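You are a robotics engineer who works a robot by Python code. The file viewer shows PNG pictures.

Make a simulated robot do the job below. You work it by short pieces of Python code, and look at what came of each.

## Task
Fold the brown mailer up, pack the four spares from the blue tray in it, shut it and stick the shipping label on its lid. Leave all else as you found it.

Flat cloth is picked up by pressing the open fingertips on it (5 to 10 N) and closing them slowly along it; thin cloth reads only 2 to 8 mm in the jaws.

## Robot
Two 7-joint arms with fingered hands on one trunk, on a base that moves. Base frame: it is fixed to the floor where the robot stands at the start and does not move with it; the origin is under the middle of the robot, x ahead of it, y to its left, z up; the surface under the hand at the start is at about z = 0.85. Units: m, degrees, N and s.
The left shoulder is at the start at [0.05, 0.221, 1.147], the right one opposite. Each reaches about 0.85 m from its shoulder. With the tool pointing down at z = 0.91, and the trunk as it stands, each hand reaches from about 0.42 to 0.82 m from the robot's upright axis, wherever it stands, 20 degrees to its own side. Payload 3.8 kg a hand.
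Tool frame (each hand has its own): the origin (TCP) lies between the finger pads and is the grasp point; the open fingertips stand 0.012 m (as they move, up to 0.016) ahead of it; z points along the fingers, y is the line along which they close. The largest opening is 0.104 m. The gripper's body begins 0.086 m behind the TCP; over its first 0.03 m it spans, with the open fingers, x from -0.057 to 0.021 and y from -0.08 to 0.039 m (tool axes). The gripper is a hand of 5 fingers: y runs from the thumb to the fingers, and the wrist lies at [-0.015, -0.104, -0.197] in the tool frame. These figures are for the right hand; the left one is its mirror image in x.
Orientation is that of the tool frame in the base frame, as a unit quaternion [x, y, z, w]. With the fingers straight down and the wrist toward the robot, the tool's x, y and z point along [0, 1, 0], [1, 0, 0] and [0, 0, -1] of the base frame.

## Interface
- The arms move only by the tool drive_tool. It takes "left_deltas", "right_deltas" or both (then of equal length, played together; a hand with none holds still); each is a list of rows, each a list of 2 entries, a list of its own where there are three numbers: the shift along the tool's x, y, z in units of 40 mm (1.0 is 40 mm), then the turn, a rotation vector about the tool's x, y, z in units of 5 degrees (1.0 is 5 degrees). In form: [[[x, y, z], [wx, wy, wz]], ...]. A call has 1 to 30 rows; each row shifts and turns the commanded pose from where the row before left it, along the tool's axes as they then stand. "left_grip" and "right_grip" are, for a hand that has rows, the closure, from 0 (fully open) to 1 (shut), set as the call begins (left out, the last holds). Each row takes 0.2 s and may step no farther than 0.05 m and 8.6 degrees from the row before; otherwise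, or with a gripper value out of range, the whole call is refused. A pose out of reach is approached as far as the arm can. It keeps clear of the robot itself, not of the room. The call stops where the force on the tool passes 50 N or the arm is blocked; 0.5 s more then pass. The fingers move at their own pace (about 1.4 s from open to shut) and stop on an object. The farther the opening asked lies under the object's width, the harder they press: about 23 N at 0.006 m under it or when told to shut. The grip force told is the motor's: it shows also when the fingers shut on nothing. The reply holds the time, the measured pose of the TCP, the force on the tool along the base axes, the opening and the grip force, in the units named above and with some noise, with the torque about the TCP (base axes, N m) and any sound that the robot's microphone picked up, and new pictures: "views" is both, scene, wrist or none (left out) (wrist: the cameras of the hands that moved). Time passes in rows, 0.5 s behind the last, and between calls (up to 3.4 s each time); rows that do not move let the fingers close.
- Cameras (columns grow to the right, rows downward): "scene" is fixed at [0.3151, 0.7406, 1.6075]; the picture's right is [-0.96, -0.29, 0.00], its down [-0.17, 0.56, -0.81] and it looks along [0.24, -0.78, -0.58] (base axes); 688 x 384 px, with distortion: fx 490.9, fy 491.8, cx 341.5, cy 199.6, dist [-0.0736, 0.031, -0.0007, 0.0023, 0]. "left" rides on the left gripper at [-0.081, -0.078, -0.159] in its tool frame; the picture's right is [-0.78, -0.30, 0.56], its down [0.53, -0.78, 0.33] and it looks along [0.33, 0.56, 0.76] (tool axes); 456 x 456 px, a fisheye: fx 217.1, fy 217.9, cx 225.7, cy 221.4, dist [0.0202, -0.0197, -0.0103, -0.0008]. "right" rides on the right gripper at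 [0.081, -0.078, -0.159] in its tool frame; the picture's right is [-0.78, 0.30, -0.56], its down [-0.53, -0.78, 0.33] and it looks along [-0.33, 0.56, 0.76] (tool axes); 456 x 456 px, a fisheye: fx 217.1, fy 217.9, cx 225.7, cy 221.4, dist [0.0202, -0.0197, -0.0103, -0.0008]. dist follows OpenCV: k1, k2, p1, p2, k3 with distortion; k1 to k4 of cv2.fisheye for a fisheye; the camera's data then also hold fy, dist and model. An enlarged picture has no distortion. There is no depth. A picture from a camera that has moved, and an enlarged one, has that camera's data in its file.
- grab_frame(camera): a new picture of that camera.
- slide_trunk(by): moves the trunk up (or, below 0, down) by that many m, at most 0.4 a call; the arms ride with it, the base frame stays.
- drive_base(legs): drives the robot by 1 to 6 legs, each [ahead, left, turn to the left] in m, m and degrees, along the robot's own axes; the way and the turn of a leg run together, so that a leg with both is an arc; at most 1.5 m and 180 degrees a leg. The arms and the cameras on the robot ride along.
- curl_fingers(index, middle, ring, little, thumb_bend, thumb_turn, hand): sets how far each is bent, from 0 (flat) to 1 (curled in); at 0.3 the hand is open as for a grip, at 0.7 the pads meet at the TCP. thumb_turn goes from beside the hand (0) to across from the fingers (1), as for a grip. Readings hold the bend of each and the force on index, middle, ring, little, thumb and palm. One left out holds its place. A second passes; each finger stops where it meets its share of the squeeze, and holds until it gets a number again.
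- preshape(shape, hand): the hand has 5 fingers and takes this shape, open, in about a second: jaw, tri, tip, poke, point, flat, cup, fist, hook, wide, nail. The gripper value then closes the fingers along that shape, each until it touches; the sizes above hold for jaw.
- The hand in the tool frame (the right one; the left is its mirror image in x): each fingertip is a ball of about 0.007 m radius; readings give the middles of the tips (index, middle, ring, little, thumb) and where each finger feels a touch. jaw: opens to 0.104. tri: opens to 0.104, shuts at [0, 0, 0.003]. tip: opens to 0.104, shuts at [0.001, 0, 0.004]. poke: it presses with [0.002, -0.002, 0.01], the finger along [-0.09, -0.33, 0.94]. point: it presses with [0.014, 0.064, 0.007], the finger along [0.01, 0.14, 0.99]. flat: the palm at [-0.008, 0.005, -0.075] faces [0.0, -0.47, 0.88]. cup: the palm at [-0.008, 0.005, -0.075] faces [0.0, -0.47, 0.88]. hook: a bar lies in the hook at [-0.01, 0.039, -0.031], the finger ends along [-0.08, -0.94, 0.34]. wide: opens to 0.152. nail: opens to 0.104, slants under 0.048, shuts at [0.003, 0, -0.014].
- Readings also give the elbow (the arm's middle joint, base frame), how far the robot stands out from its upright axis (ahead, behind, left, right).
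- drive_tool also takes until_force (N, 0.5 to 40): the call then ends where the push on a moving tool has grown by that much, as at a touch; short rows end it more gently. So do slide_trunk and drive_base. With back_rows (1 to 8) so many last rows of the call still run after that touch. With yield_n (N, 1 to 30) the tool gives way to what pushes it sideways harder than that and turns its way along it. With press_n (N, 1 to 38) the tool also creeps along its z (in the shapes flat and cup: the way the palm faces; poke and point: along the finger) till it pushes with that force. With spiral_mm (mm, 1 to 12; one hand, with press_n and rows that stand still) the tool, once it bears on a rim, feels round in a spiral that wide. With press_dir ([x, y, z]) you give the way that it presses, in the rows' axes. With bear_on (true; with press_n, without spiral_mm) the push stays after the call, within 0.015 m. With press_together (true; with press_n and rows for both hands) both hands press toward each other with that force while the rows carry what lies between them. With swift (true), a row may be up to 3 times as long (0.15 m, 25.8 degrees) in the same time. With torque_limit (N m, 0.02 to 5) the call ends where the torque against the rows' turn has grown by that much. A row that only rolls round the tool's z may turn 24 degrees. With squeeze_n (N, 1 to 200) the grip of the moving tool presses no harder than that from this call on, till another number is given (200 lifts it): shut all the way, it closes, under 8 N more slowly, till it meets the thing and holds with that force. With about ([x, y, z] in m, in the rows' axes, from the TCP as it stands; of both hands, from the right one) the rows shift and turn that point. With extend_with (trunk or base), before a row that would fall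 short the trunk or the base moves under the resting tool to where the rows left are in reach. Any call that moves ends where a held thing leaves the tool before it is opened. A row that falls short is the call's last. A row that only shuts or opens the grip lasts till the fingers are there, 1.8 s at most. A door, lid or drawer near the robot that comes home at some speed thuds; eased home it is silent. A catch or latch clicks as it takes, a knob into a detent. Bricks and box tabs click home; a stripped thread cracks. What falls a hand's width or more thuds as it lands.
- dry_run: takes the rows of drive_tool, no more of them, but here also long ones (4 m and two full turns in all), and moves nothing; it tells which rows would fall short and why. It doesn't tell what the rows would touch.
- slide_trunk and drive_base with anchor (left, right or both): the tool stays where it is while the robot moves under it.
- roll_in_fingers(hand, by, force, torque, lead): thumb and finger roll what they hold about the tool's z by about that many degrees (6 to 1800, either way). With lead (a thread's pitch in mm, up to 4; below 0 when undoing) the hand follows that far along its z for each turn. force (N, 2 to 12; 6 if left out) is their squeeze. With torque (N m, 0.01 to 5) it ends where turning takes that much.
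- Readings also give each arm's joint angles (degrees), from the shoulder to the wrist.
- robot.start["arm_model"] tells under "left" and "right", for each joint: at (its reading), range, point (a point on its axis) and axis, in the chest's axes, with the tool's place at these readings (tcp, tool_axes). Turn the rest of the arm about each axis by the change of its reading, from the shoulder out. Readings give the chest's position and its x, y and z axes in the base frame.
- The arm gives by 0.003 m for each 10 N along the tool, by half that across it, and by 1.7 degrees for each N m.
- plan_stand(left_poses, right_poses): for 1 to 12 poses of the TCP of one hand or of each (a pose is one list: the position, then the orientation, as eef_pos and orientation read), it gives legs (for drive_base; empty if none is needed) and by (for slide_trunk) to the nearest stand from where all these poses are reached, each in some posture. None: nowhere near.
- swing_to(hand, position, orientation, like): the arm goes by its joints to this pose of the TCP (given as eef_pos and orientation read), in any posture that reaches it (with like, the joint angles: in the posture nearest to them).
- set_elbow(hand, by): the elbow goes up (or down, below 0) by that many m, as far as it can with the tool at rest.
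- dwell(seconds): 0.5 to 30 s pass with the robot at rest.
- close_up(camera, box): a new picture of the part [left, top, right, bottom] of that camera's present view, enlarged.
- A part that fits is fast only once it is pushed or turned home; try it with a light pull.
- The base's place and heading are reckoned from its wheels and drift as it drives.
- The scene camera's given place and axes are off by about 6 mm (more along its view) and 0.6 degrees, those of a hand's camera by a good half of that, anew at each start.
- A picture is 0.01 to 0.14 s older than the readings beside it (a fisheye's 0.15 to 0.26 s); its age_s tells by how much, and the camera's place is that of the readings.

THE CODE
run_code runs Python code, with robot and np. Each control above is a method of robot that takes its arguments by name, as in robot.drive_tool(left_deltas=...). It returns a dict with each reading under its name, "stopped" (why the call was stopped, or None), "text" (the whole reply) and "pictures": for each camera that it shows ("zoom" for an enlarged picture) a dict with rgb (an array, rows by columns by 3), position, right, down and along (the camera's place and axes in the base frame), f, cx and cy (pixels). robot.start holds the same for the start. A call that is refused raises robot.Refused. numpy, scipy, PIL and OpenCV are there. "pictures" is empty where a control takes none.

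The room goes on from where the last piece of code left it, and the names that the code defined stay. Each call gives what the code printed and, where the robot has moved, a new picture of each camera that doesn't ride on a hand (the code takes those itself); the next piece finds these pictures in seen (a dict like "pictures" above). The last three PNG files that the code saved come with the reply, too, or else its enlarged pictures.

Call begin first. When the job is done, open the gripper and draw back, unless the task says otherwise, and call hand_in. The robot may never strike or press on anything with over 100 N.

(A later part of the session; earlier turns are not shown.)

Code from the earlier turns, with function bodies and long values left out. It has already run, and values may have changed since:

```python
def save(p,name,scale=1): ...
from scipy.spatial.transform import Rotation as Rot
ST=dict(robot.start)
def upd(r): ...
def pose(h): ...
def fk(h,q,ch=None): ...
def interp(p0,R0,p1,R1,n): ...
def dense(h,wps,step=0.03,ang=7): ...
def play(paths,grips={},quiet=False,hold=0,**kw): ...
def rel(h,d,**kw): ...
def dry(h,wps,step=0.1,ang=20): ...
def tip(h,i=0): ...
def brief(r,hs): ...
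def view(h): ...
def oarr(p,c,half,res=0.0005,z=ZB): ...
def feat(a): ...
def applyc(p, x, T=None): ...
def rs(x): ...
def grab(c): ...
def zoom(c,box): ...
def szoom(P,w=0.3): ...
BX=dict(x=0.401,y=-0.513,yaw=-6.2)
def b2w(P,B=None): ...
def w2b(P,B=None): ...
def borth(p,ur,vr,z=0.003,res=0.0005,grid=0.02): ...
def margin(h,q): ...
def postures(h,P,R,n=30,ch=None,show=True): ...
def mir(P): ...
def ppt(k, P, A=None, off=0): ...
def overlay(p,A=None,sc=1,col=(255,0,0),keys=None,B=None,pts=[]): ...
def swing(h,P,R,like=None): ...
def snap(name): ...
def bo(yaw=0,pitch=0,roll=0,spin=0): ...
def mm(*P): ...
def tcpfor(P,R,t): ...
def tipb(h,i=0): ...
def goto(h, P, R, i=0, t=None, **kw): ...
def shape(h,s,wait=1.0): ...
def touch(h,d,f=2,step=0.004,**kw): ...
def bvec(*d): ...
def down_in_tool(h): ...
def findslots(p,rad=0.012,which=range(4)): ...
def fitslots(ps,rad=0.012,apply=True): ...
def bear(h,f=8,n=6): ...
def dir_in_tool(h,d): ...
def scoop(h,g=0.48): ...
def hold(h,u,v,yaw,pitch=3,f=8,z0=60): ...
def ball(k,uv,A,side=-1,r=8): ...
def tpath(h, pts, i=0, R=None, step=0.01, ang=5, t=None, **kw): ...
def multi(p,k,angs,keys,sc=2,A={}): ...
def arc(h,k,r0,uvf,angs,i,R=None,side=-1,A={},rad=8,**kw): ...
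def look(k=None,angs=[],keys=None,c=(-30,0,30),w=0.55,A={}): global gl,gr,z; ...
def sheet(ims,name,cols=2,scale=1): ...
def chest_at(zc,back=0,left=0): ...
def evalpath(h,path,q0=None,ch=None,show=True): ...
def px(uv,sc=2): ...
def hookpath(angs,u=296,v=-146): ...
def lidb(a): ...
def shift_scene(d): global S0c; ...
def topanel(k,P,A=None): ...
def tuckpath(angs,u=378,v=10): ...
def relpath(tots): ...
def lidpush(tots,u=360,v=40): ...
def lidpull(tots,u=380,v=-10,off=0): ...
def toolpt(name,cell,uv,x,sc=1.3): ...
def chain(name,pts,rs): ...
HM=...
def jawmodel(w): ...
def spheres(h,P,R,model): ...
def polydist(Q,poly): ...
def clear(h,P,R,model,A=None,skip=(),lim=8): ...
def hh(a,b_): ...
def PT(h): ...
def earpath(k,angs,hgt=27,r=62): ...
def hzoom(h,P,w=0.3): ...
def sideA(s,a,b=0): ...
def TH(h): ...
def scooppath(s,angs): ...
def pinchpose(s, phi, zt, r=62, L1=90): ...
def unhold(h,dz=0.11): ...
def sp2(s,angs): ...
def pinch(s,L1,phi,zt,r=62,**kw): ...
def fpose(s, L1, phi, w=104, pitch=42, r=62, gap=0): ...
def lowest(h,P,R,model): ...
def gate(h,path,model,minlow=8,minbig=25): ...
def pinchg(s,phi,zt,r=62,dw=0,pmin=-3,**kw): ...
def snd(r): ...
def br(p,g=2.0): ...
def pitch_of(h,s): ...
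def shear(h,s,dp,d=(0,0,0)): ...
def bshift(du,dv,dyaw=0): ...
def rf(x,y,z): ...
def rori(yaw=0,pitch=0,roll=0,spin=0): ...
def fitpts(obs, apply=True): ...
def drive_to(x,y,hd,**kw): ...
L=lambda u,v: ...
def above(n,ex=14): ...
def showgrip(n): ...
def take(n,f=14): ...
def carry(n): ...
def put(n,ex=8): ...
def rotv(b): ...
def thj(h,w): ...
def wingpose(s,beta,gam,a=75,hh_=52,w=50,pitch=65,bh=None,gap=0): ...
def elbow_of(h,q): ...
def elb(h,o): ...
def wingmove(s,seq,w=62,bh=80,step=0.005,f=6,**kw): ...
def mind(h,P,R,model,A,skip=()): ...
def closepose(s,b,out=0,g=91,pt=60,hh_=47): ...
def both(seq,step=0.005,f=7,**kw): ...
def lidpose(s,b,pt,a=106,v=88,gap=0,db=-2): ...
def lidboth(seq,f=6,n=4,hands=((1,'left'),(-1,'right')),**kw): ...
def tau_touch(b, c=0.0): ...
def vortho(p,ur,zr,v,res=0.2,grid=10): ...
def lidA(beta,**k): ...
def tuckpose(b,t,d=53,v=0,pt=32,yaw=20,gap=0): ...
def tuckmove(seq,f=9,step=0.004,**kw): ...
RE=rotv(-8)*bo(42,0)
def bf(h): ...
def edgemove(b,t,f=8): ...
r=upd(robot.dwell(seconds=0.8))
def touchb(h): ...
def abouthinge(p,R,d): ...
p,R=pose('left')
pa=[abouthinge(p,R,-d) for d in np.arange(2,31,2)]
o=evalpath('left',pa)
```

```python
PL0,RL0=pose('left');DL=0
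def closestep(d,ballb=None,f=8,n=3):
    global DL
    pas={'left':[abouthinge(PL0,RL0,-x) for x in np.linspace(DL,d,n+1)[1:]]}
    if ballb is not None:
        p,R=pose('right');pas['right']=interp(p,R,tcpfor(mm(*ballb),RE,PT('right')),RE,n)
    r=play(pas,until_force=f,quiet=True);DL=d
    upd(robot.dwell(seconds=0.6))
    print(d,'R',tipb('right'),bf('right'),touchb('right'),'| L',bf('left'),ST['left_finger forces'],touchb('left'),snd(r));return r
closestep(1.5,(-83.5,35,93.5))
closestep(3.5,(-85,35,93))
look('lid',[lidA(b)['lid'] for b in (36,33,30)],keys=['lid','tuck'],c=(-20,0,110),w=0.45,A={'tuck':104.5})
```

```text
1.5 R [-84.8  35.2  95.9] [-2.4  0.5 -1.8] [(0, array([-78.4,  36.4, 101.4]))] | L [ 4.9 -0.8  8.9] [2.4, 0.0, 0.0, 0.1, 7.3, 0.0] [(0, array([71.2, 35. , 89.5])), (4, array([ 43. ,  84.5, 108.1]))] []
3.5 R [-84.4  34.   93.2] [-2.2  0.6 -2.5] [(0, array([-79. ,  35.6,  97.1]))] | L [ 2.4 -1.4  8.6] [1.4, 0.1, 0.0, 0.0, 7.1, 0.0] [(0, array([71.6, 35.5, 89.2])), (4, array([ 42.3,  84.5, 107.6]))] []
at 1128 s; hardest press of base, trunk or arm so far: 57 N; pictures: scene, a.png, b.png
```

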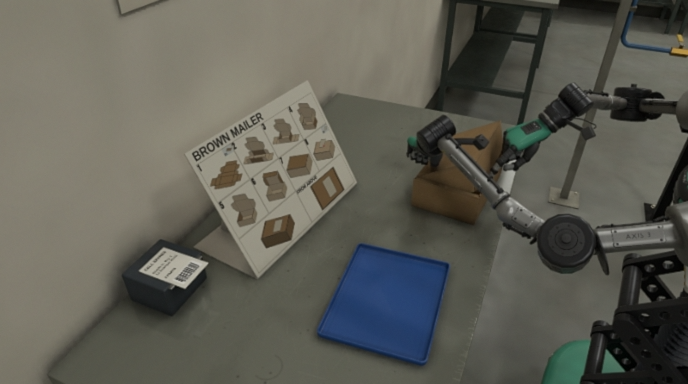

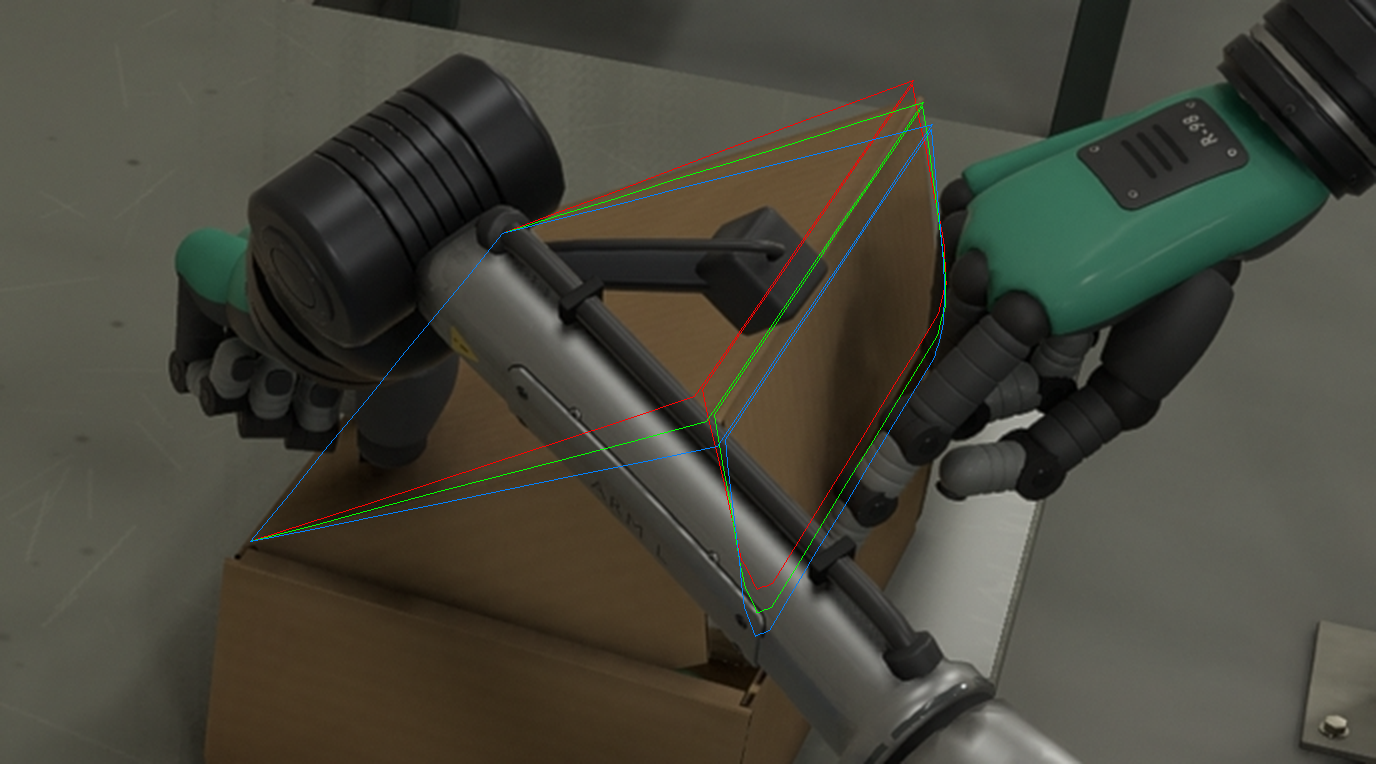

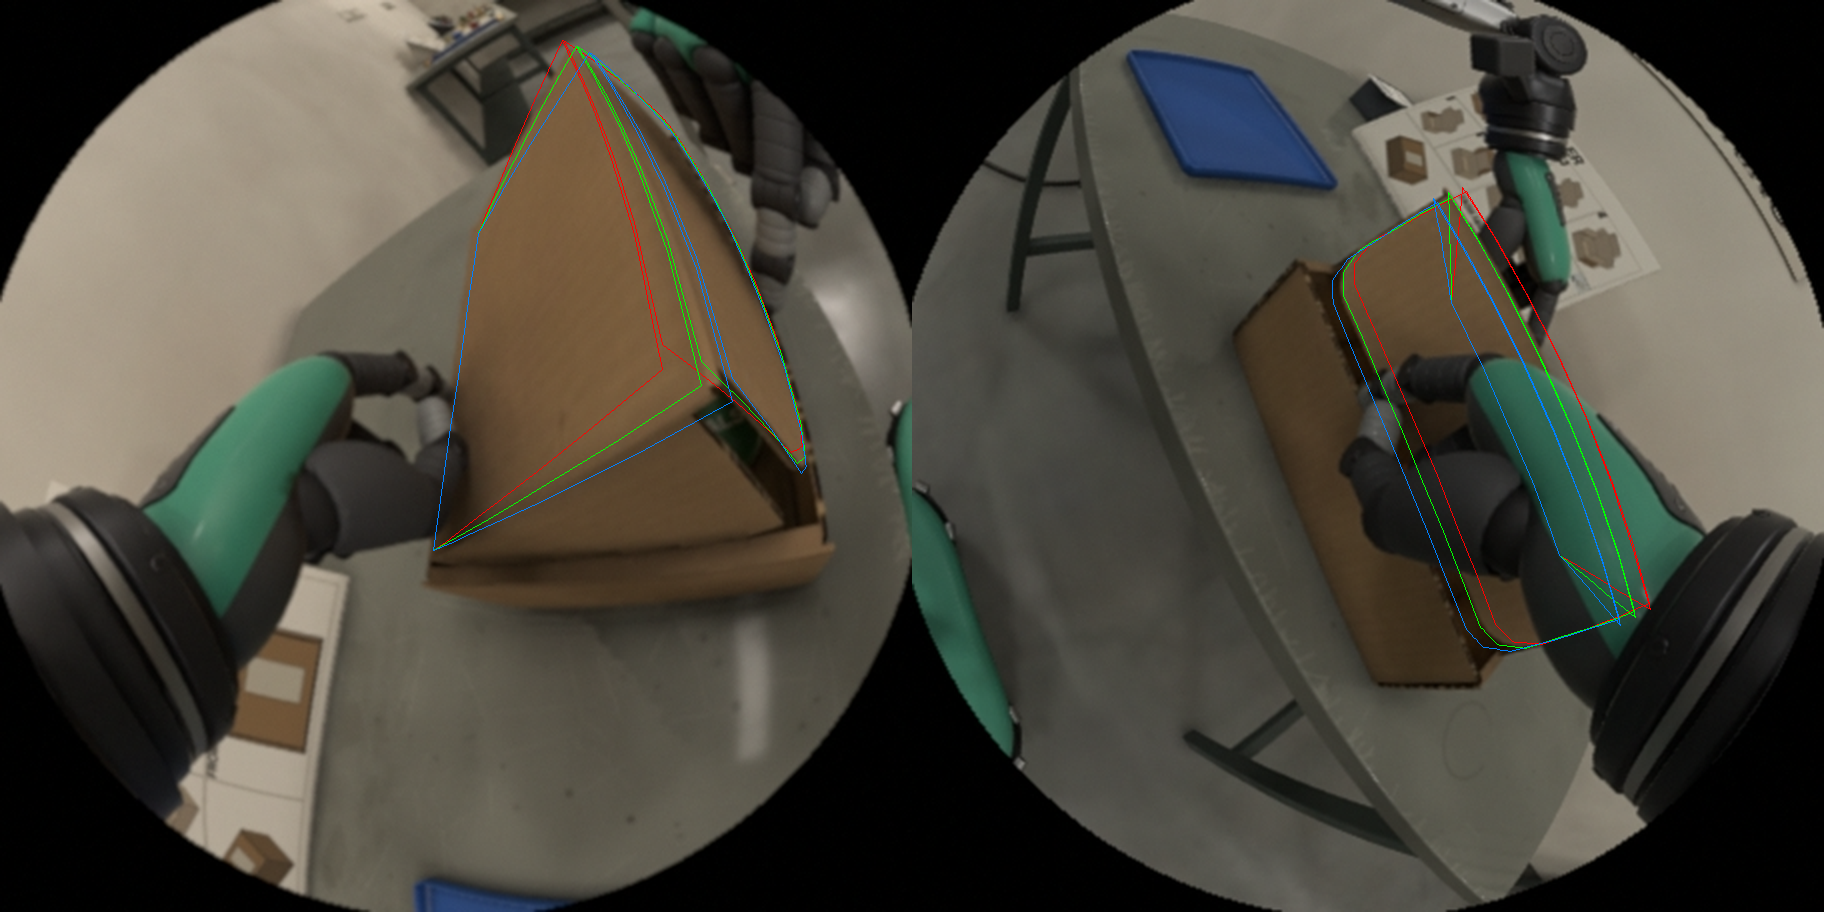

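```python
closestep(5.5)
closestep(7.5)
look('lid',[lidA(b)['lid'] for b in (33,30,27)],keys=['lid','tuck'],c=(-20,0,110),w=0.45,A={'tuck':104.5})
```

```text
5.5 R [-84.1  35.   93.1] [-2.7  0.3 -2.8] [(0, array([-78.6,  36.3,  97.8]))] | L [ 2.8 -0.6 11.1] [1.2, 0.1, 0.0, 0.1, 9.8, 0.1] [(0, array([72.8, 37.3, 88.1])), (4, array([ 43.8,  87.1, 107.4]))] []
7.5 R [-85.8  34.   92.5] [-2.4  0.1 -3.6] [(0, array([-78.5,  34.8,  96.2]))] | L [ 5.6  2.9 13.3] [0.0, 0.0, 0.1, 0.1, 14.4, 0.0] [(4, array([ 43. ,  86.2, 106.2]))] []
at 1132 s; hardest press of base, trunk or arm so far: 57 N; pictures: scene, a.png, b.png
```

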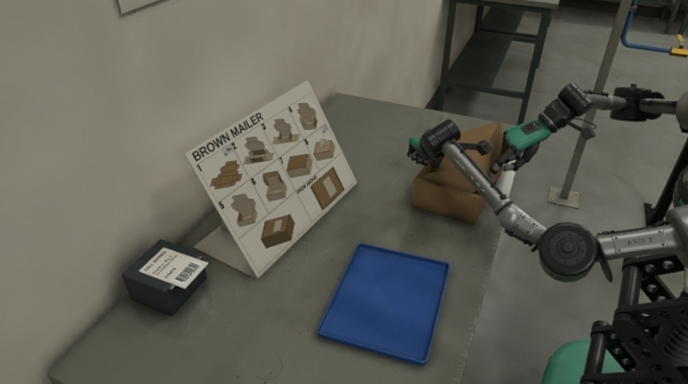

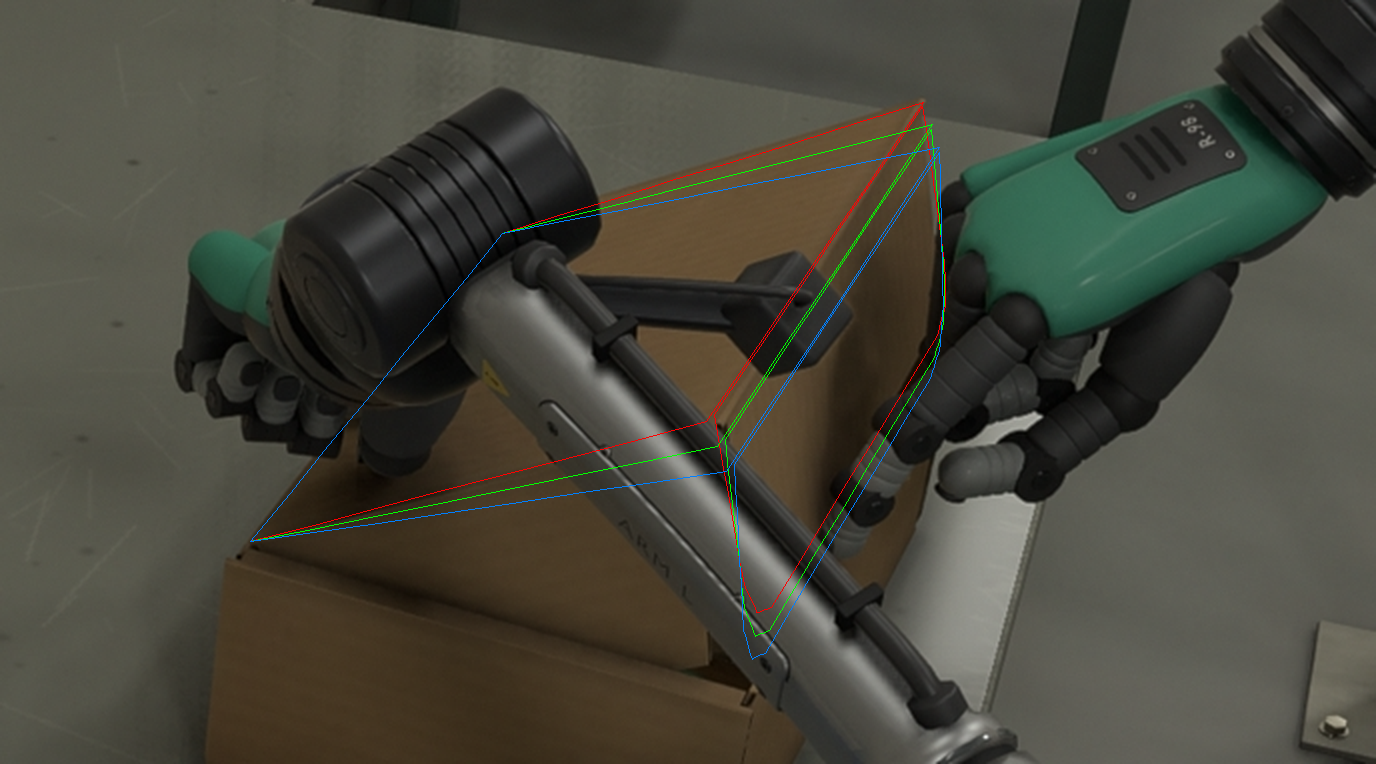

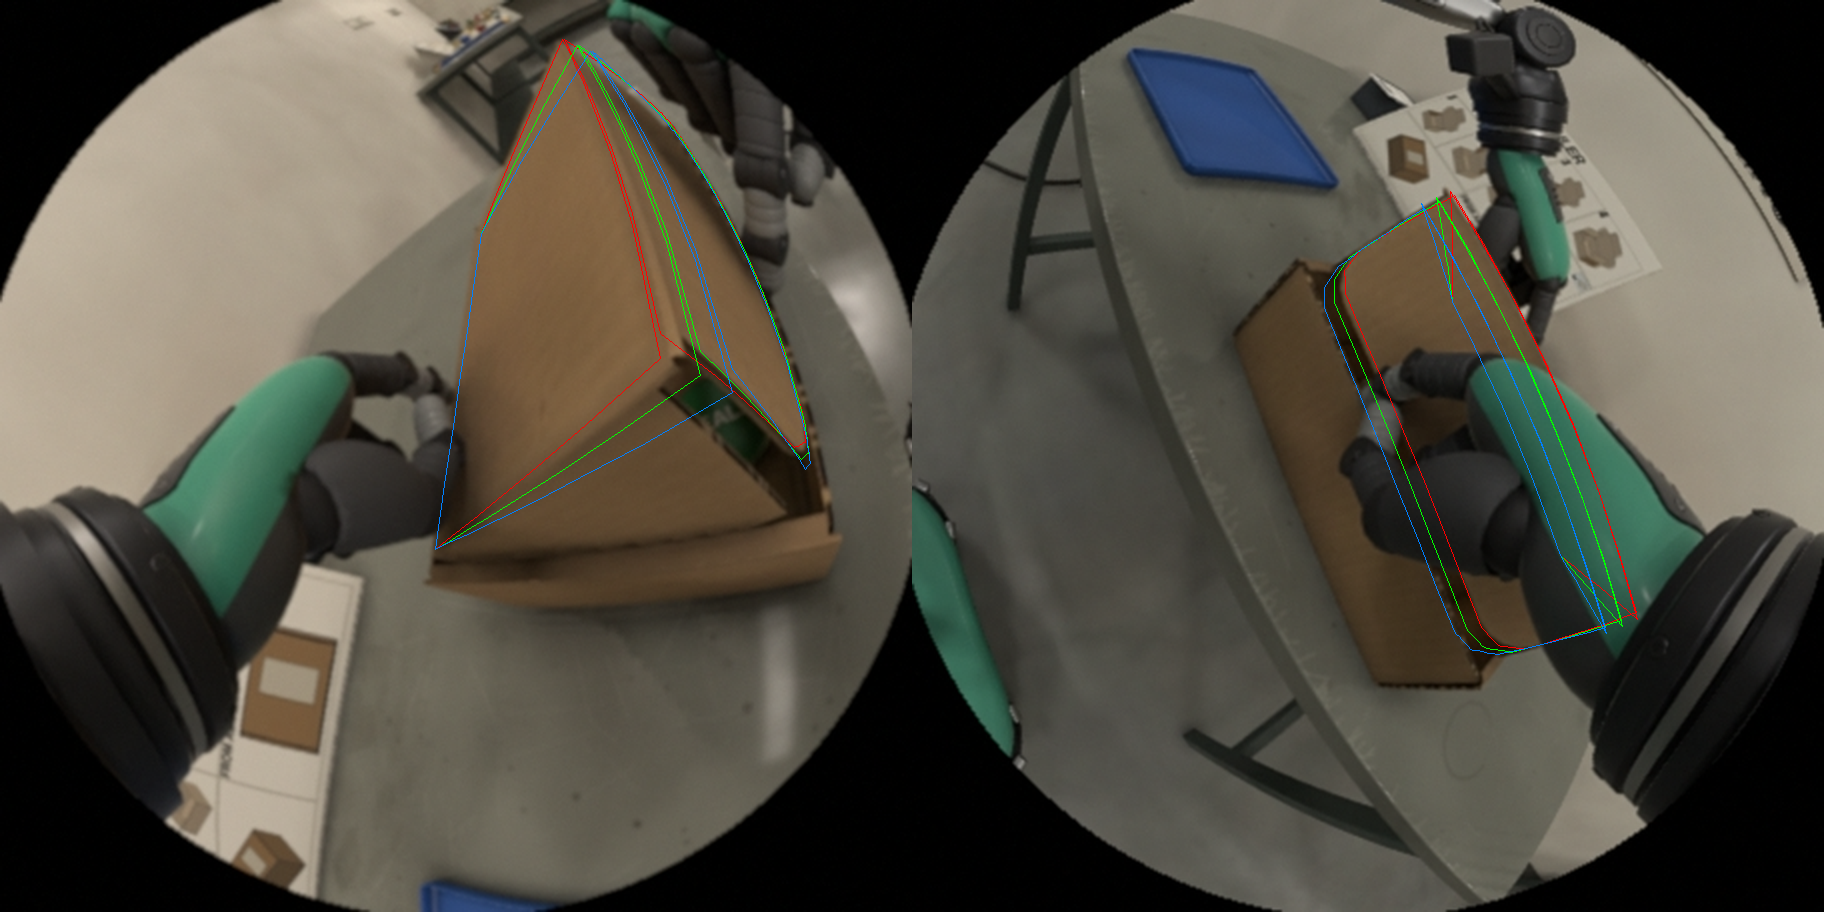

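```python
pa=dense('right',[(tcpfor(mm(-85,52,93.5),RE,PT('right')),RE)],0.004,4);evalpath('right',pa)
r=play({'right':pa},until_force=6,quiet=True);upd(robot.dwell(seconds=0.6))
print('R',tipb('right'),bf('right'),touchb('right'),'| L',bf('left'),ST['left_finger forces'],touchb('left'),snd(r))
look('lid',[lidA(b)['lid'] for b in (33,30,27)],keys=['lid','tuck'],c=(-20,0,110),w=0.45,A={'tuck':104.5})
```

```text
maxerr 0.000 minmargin 21 first [ 68.  42. -59. 123.  50. -73.  27.] last [ 69.  40. -60. 122.  49. -74.  28.] err 
R [-84.1  51.1  93.7] [-3.4 -2.6 -4.6] [(0, array([-77.7,  53.5,  96.8]))] | L [ 6.6  4.3 14.4] [0.1, 0.1, 0.0, 0.1, 15.8, 0.0] [(4, array([ 42.1,  84.2, 106.2]))] []
at 1134 s; hardest press of base, trunk or arm so far: 57 N; pictures: scene, a.png, b.png
```

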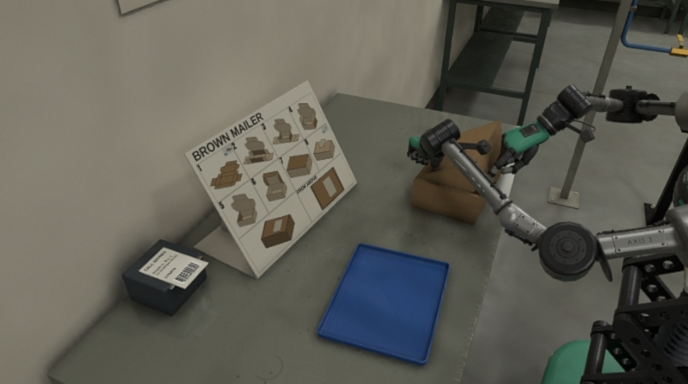

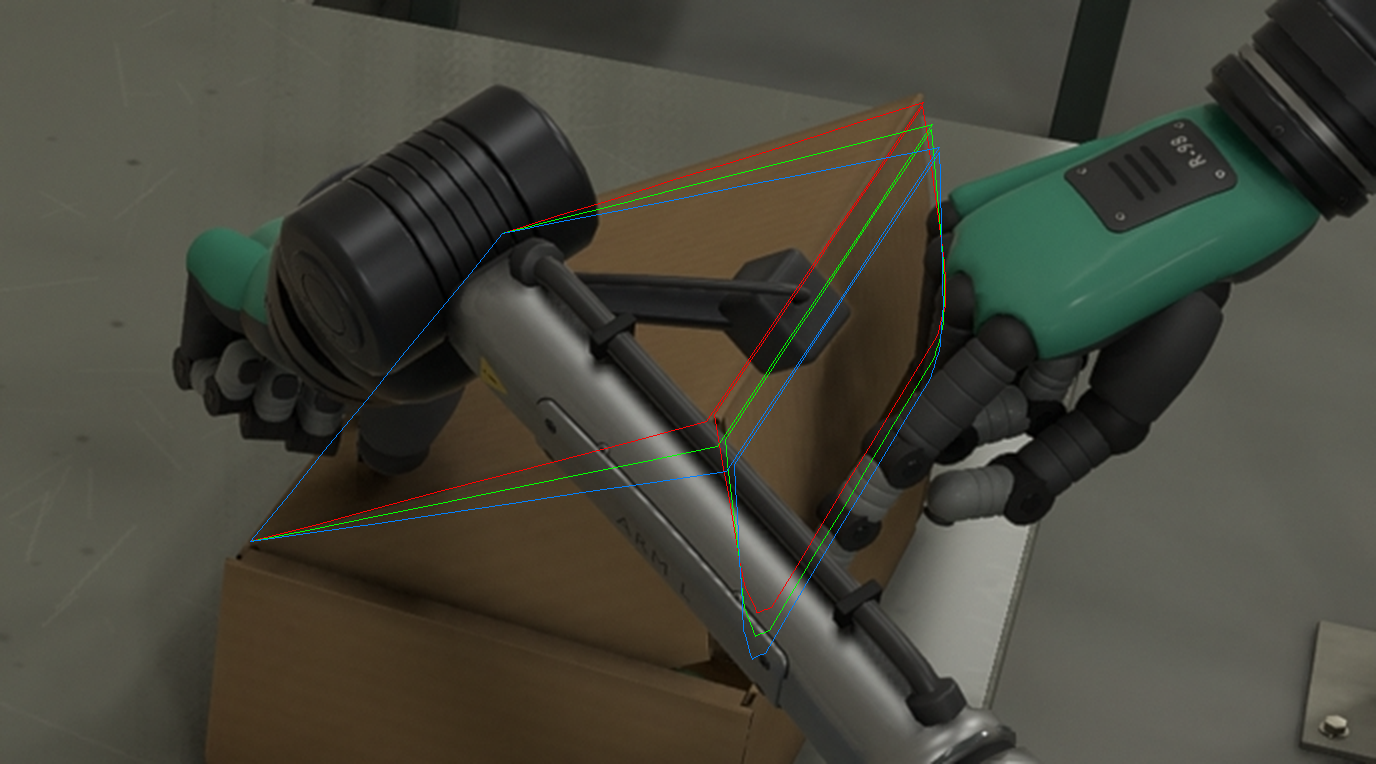

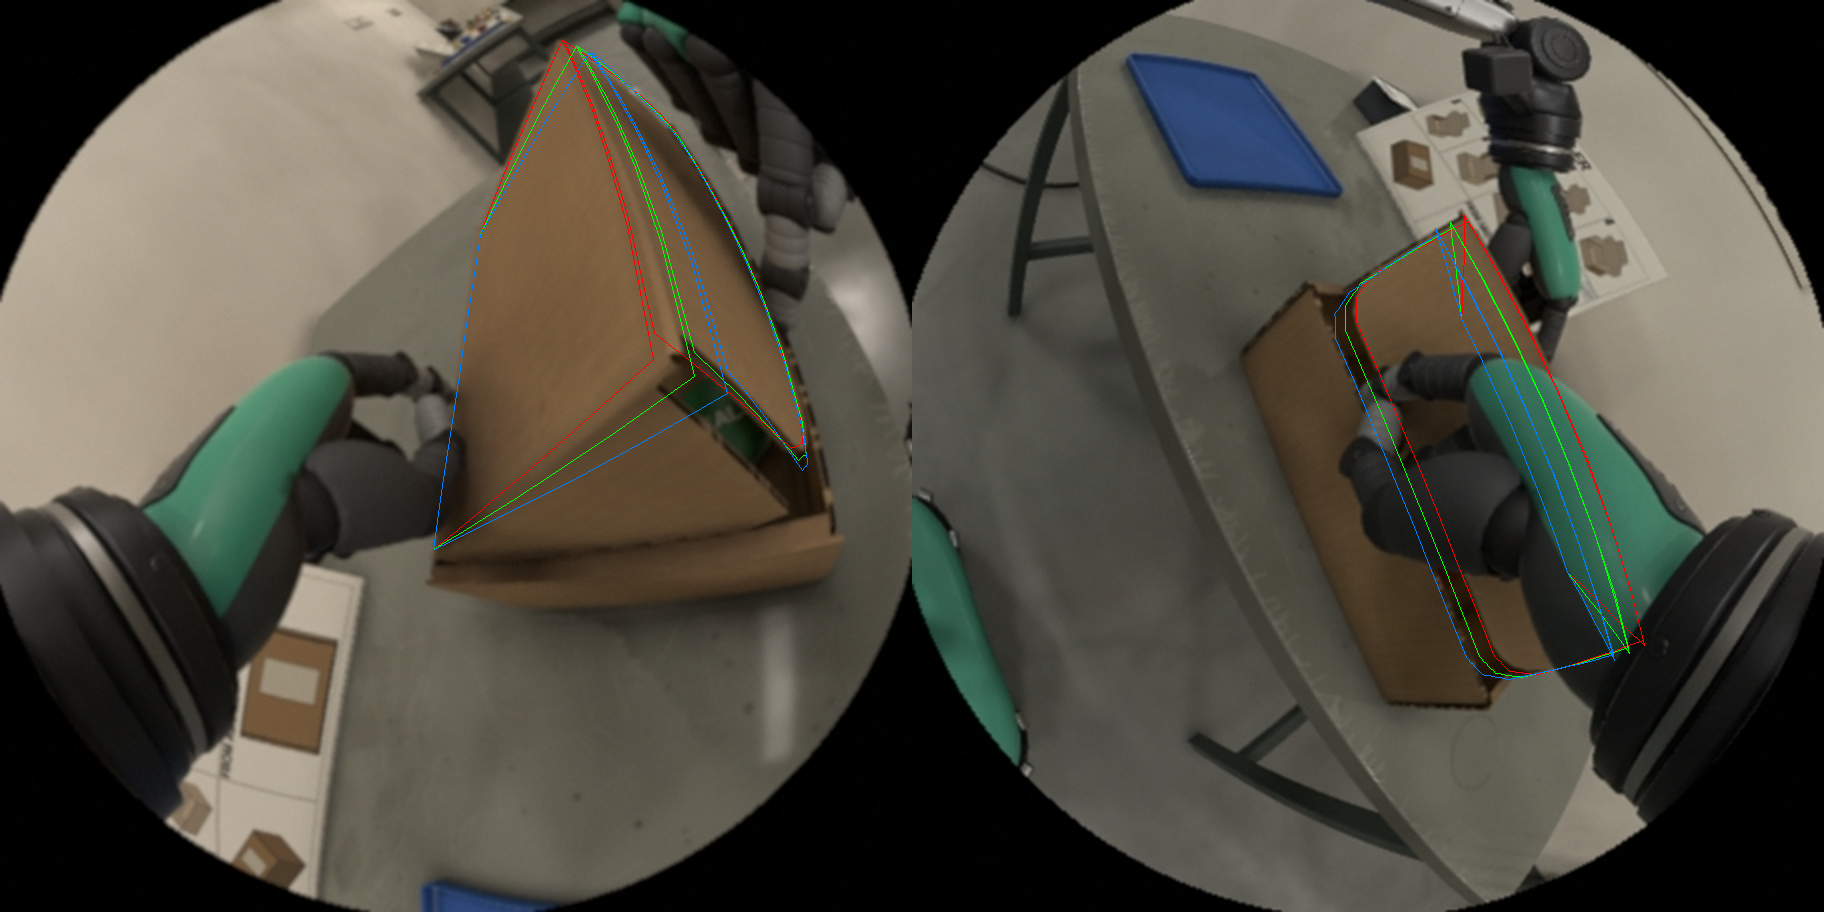

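```python
A=lidA(33,tuck=104.5)
for x in (0,8,16,24,32,38):
    R=rotv(x)*RE;P=tcpfor(mm(-85,40,93),R,PT('right'))
    d=Rot.from_euler('z',-BX['yaw'],degrees=True).apply(R.apply([0.01,0.14,0.99]))
    print(x,'dir',d.round(2),clear('right',P,R,'point',A,lim=14),hh(('left',*pose('left'),'point'),('right',P,R,'point')))
pa=[(tcpfor(mm(-85,40,93),rotv(x)*RE,PT('right')),rotv(x)*RE) for x in range(0,40,4)]
evalpath('right',pa)
print([(m[0],np.round(m[1]),m[2]) for m in HM['point'] if m[0][:3]=='idx'])
z=szoom(tip('right'),0.12);save(z,'a.png')
z2=hzoom('right',tip('right'),0.12);save(z2,'b.png')
z3=hzoom('left',tip('right'),0.12);save(z3,'c.png')
```

```text
0 dir [ 0.23  0.1  -0.97] ['F-idxE 2', 'tuck-idx2 -1'] camE/idx0 115
8 dir [ 0.1   0.1  -0.99] ['F-idxE 2', 'lid-palm0 12', 'tuck-idx2 -2'] camE/idx0 112
16 dir [-0.04  0.1  -0.99] ['F-idxE 2', 'lid-palm0 1', 'tuck-idx2 -2'] camE/idx0 109
24 dir [-0.18  0.1  -0.98] ['F-idxE 2', 'lid-lit0 -7', 'tuck-lit0 -9'] camE/idx0 108
32 dir [-0.31  0.1  -0.94] ['F-idxE 2', 'lid-lit0 -9', 'tuck-ring0 -10'] camE/idx0 108
38 dir [-0.41  0.1  -0.91] ['F-idxE 2', 'lid-lit0 -9', 'tuck-mid0 -10'] camE/idx0 108
  maxerr 0.000 minmargin 21 first [ 68.  42. -59. 123.  50. -73.  27.] last [ 77.  28. -56.  91.  83. -93.  20.] err 
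[('idx0', array([  7.,  29., -81.]), np.float64(9.0)), ('idx0', array([  7.,  31., -76.]), np.float64(9.0)), ('idx0', array([  8.,  34., -72.]), np.float64(9.0)), ('idx0', array([  8.,  36., -67.]), np.float64(9.0)), ('idx0', array([  8.,  39., -62.]), np.float64(9.0)), ('idx0', array([  9.,  41., -58.]), np.float64(9.0)), ('idx0', array([  9.,  44., -53.]), np.float64(9.0)), ('idx0', array([  9.,  46., -48.]), np.float64(9.0)), ('idx0', array([ 10.,  49., -44.]), np.float64(9.0)), ('idx1', array([ 10.,  51., -39.]), np.float64(9.0)), ('idx1', array([ 10.,  53., -33.]), np.float64(8.75)), ('idx1', array([ 11.,  55., -28.]), np.float64(8.5)), ('idx1', array([ 12.,  57., -22.]), np.float64(8.25)), ('idx2', array([ 12.,  58., -16.]), np.float64(8.0)), ('idx2', array([ 12.,  60., -11.]), np.float64(7.666666666666667)), ('idx2', array([13., 61., -5.]), np.float64(7.333333333333333)), ('idxE', array([14., 63.,  0.]), 7)]
at 1134 s; hardest press of base, trunk or arm so far: 57 N; pictures: a.png, b.png, c.png
```

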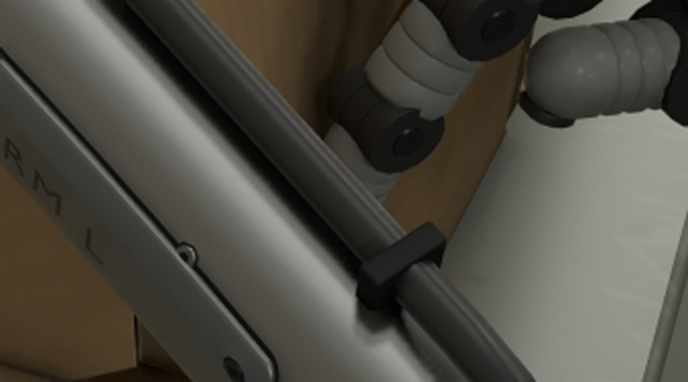

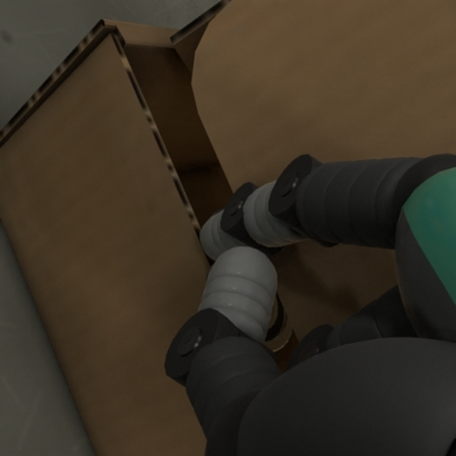

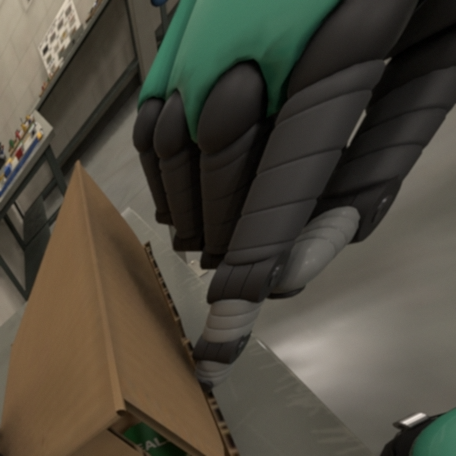

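```python
def stat(r=None):
    print('R',tipb('right'),bf('right'),ST['right_finger forces'],touchb('right'),'| L',bf('left'),ST['left_finger forces'],snd(r) if r else '')
A=lidA(33,tuck=104.5)
for b in (0.8,0.7,0.65,0.6,0.56,0.52):
    r=upd(robot.curl_fingers(little=b,hand='right'));upd(robot.dwell(seconds=0.5))
    print(b,ST['right_bend'],ST['right_fingertips'][3],'lit',tipb('right',3),topanel('tuck',tip('right',3),A));stat(r)
    if ST['right_finger forces'][3]>0.7:break
look('lid',[lidA(b)['lid'] for b in (33,30,27)],keys=['lid','tuck'],c=(-20,0,110),w=0.45,A={'tuck':104.5})
```

```text
0.8 [0.28, 1.0, 1.0, 0.87, 0.99, 0.87] [-0.0358, -0.0115, -0.044] lit [-113.1  -35.6  133. ] [373.1 -35.6 -43.9]
R [-84.1  51.3  93.9] [-2.9 -2.4 -4.8] [6.2, 0.0, 0.0, 0.0, 0.0, 0.0] [(0, array([-78.5,  54.3,  97.7]))] | L [ 6.5  3.1 14.6] [0.0, 0.0, 0.0, 0.1, 16.0, 0.1] []
0.7 [0.28, 1.0, 1.0, 0.75, 0.99, 0.87] [-0.0405, -0.0016, -0.0216] lit [-99.6 -32.5 112.3] [388.5 -32.5 -24.5]
R [-84.1  51.3  94. ] [-2.7 -2.5 -4.6] [6.1, 0.1, 0.0, 0.0, 0.0, 0.1] [(0, array([-78.7,  53.9,  97.4]))] | L [ 6.   3.9 14.3] [0.1, 0.0, 0.1, 0.0, 15.5, 0.0] []
0.65 [0.27, 1.0, 1.0, 0.65, 0.99, 0.87] [-0.0445, 0.0159, -0.0131] lit [-83.4 -24.3 106.4] [388.9 -24.3  -7.3]
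R [-82.9  51.5  94.2] [-3.7 -2.6 -4.4] [5.8, 0.0, 0.0, 4.4, 0.0, 0.0] [(0, array([-76.4,  54.4,  97.6])), (3, array([-70.3, -20.8, 118.7]))] | L [ 6.8  4.  14.8] [0.0, 0.1, 0.1, 0.0, 15.8, 0.0] []
at 1139 s; hardest press of base, trunk or arm so far: 57 N; pictures: scene, a.png, b.png
```

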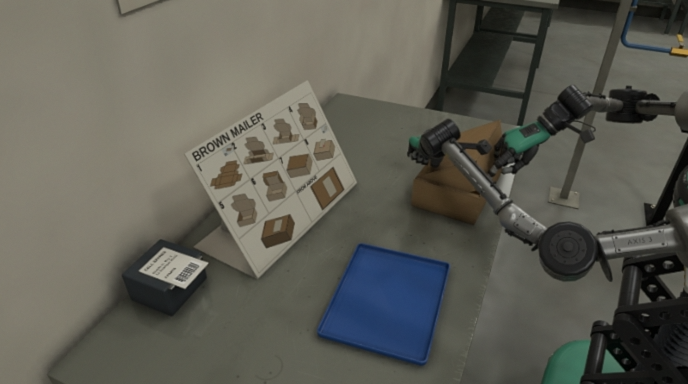

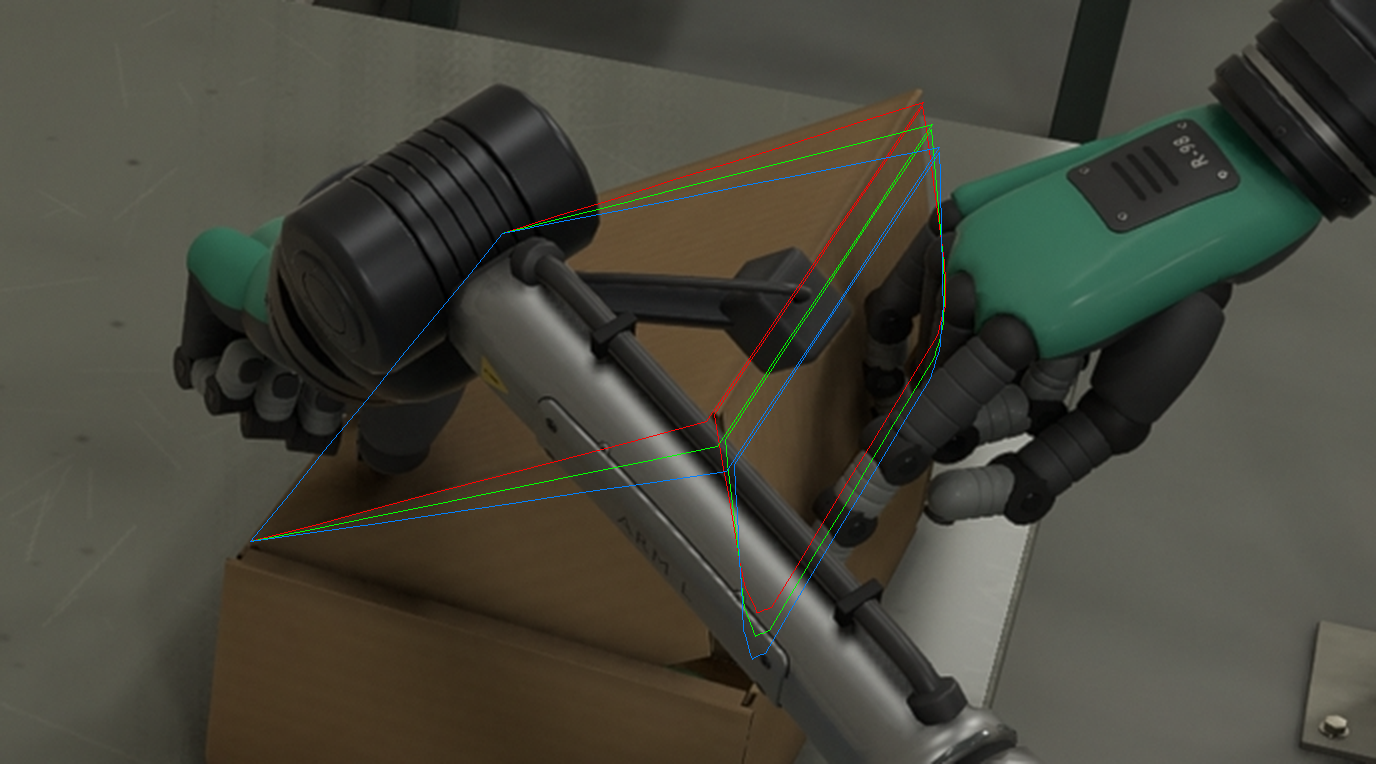

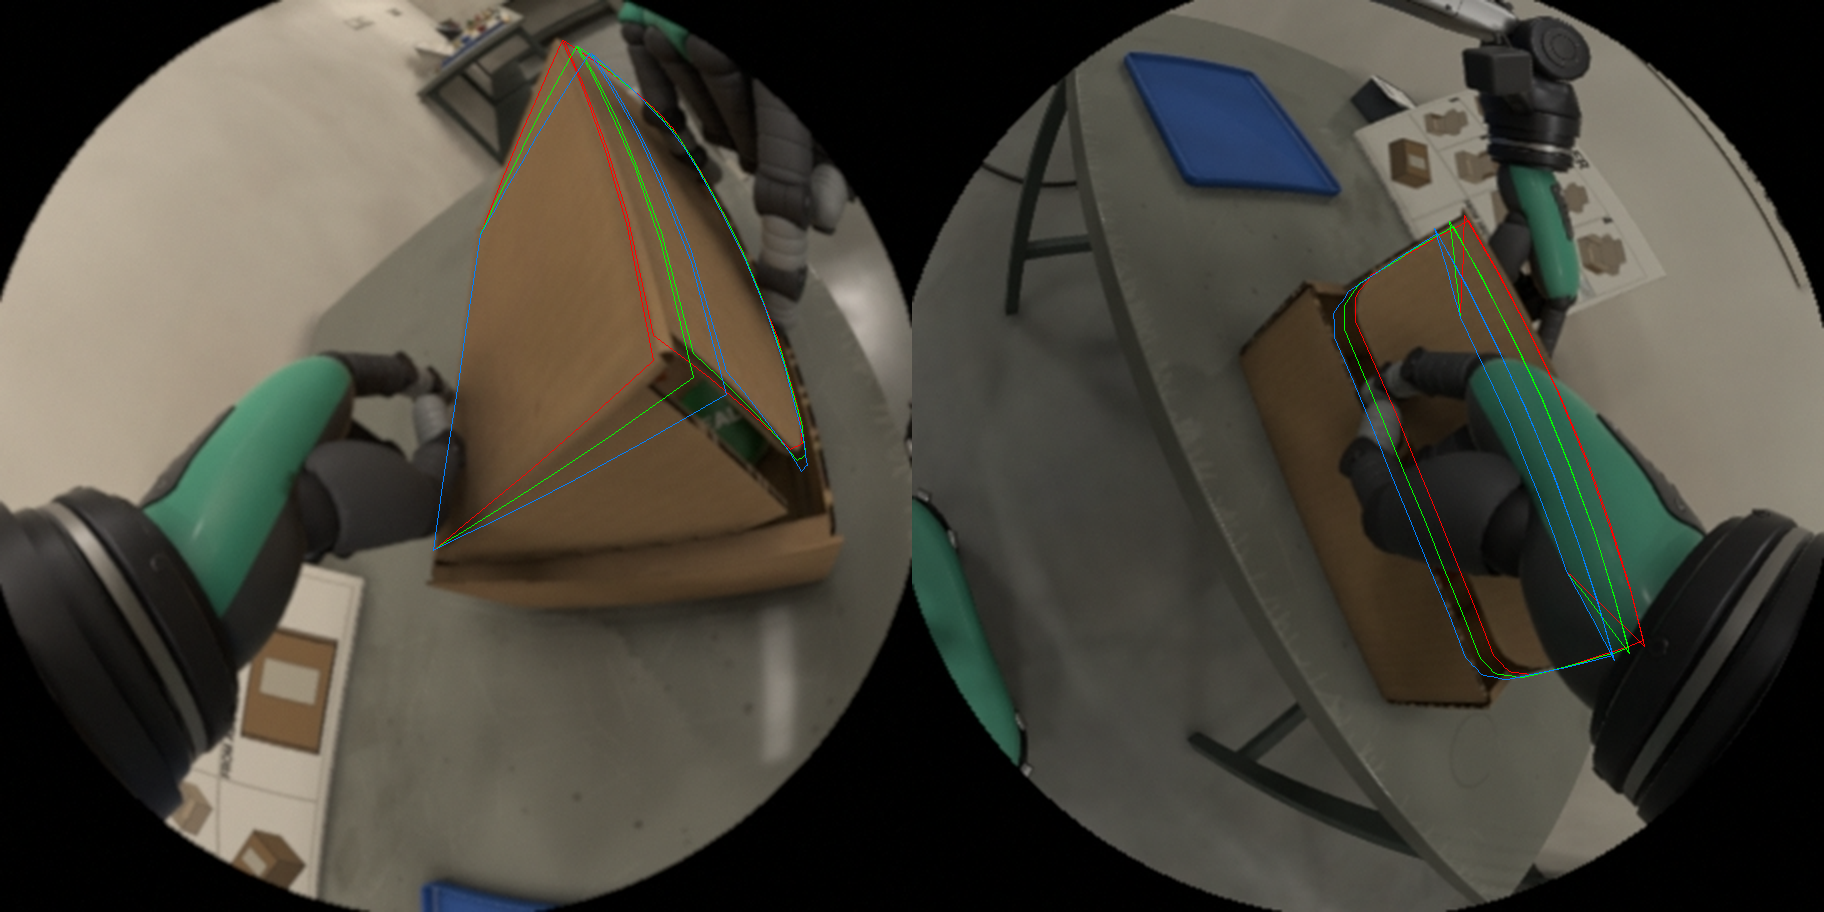

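```python
r=upd(robot.curl_fingers(index=0.34,hand='right'));upd(robot.dwell(seconds=0.5))
print(ST['right_bend'],ST['right_fingertips'],'lit',tipb('right',3));stat(r)
look('lid',[lidA(b)['lid'] for b in (33,30,27)],keys=['lid','tuck'],c=(-20,0,110),w=0.45,A={'tuck':104.5})
```

```text
[0.36, 1.0, 1.0, 0.64, 0.99, 0.87] [[0.0024, 0.049, 0.0045], [-0.0094, -0.0066, -0.0563], [-0.0249, -0.0104, -0.0634], [-0.0452, 0.0155, -0.0125], [0.017, 0.0313, -0.0269]] lit [-82.2 -23.7 107.8]
R [-86.5  34.1  90.2] [-2.4  1.4 -2.1] [3.1, 0.0, 0.1, 1.3, 0.1, 0.0] [(0, array([-79.5,  34.9,  92.9])), (3, array([-70.4, -19.4, 120.2]))] | L [ 1.7 -0.5 11.1] [0.0, 0.0, 0.0, 0.0, 10.1, 0.1] []
at 1141 s; hardest press of base, trunk or arm so far: 57 N; pictures: scene, a.png, b.png
```

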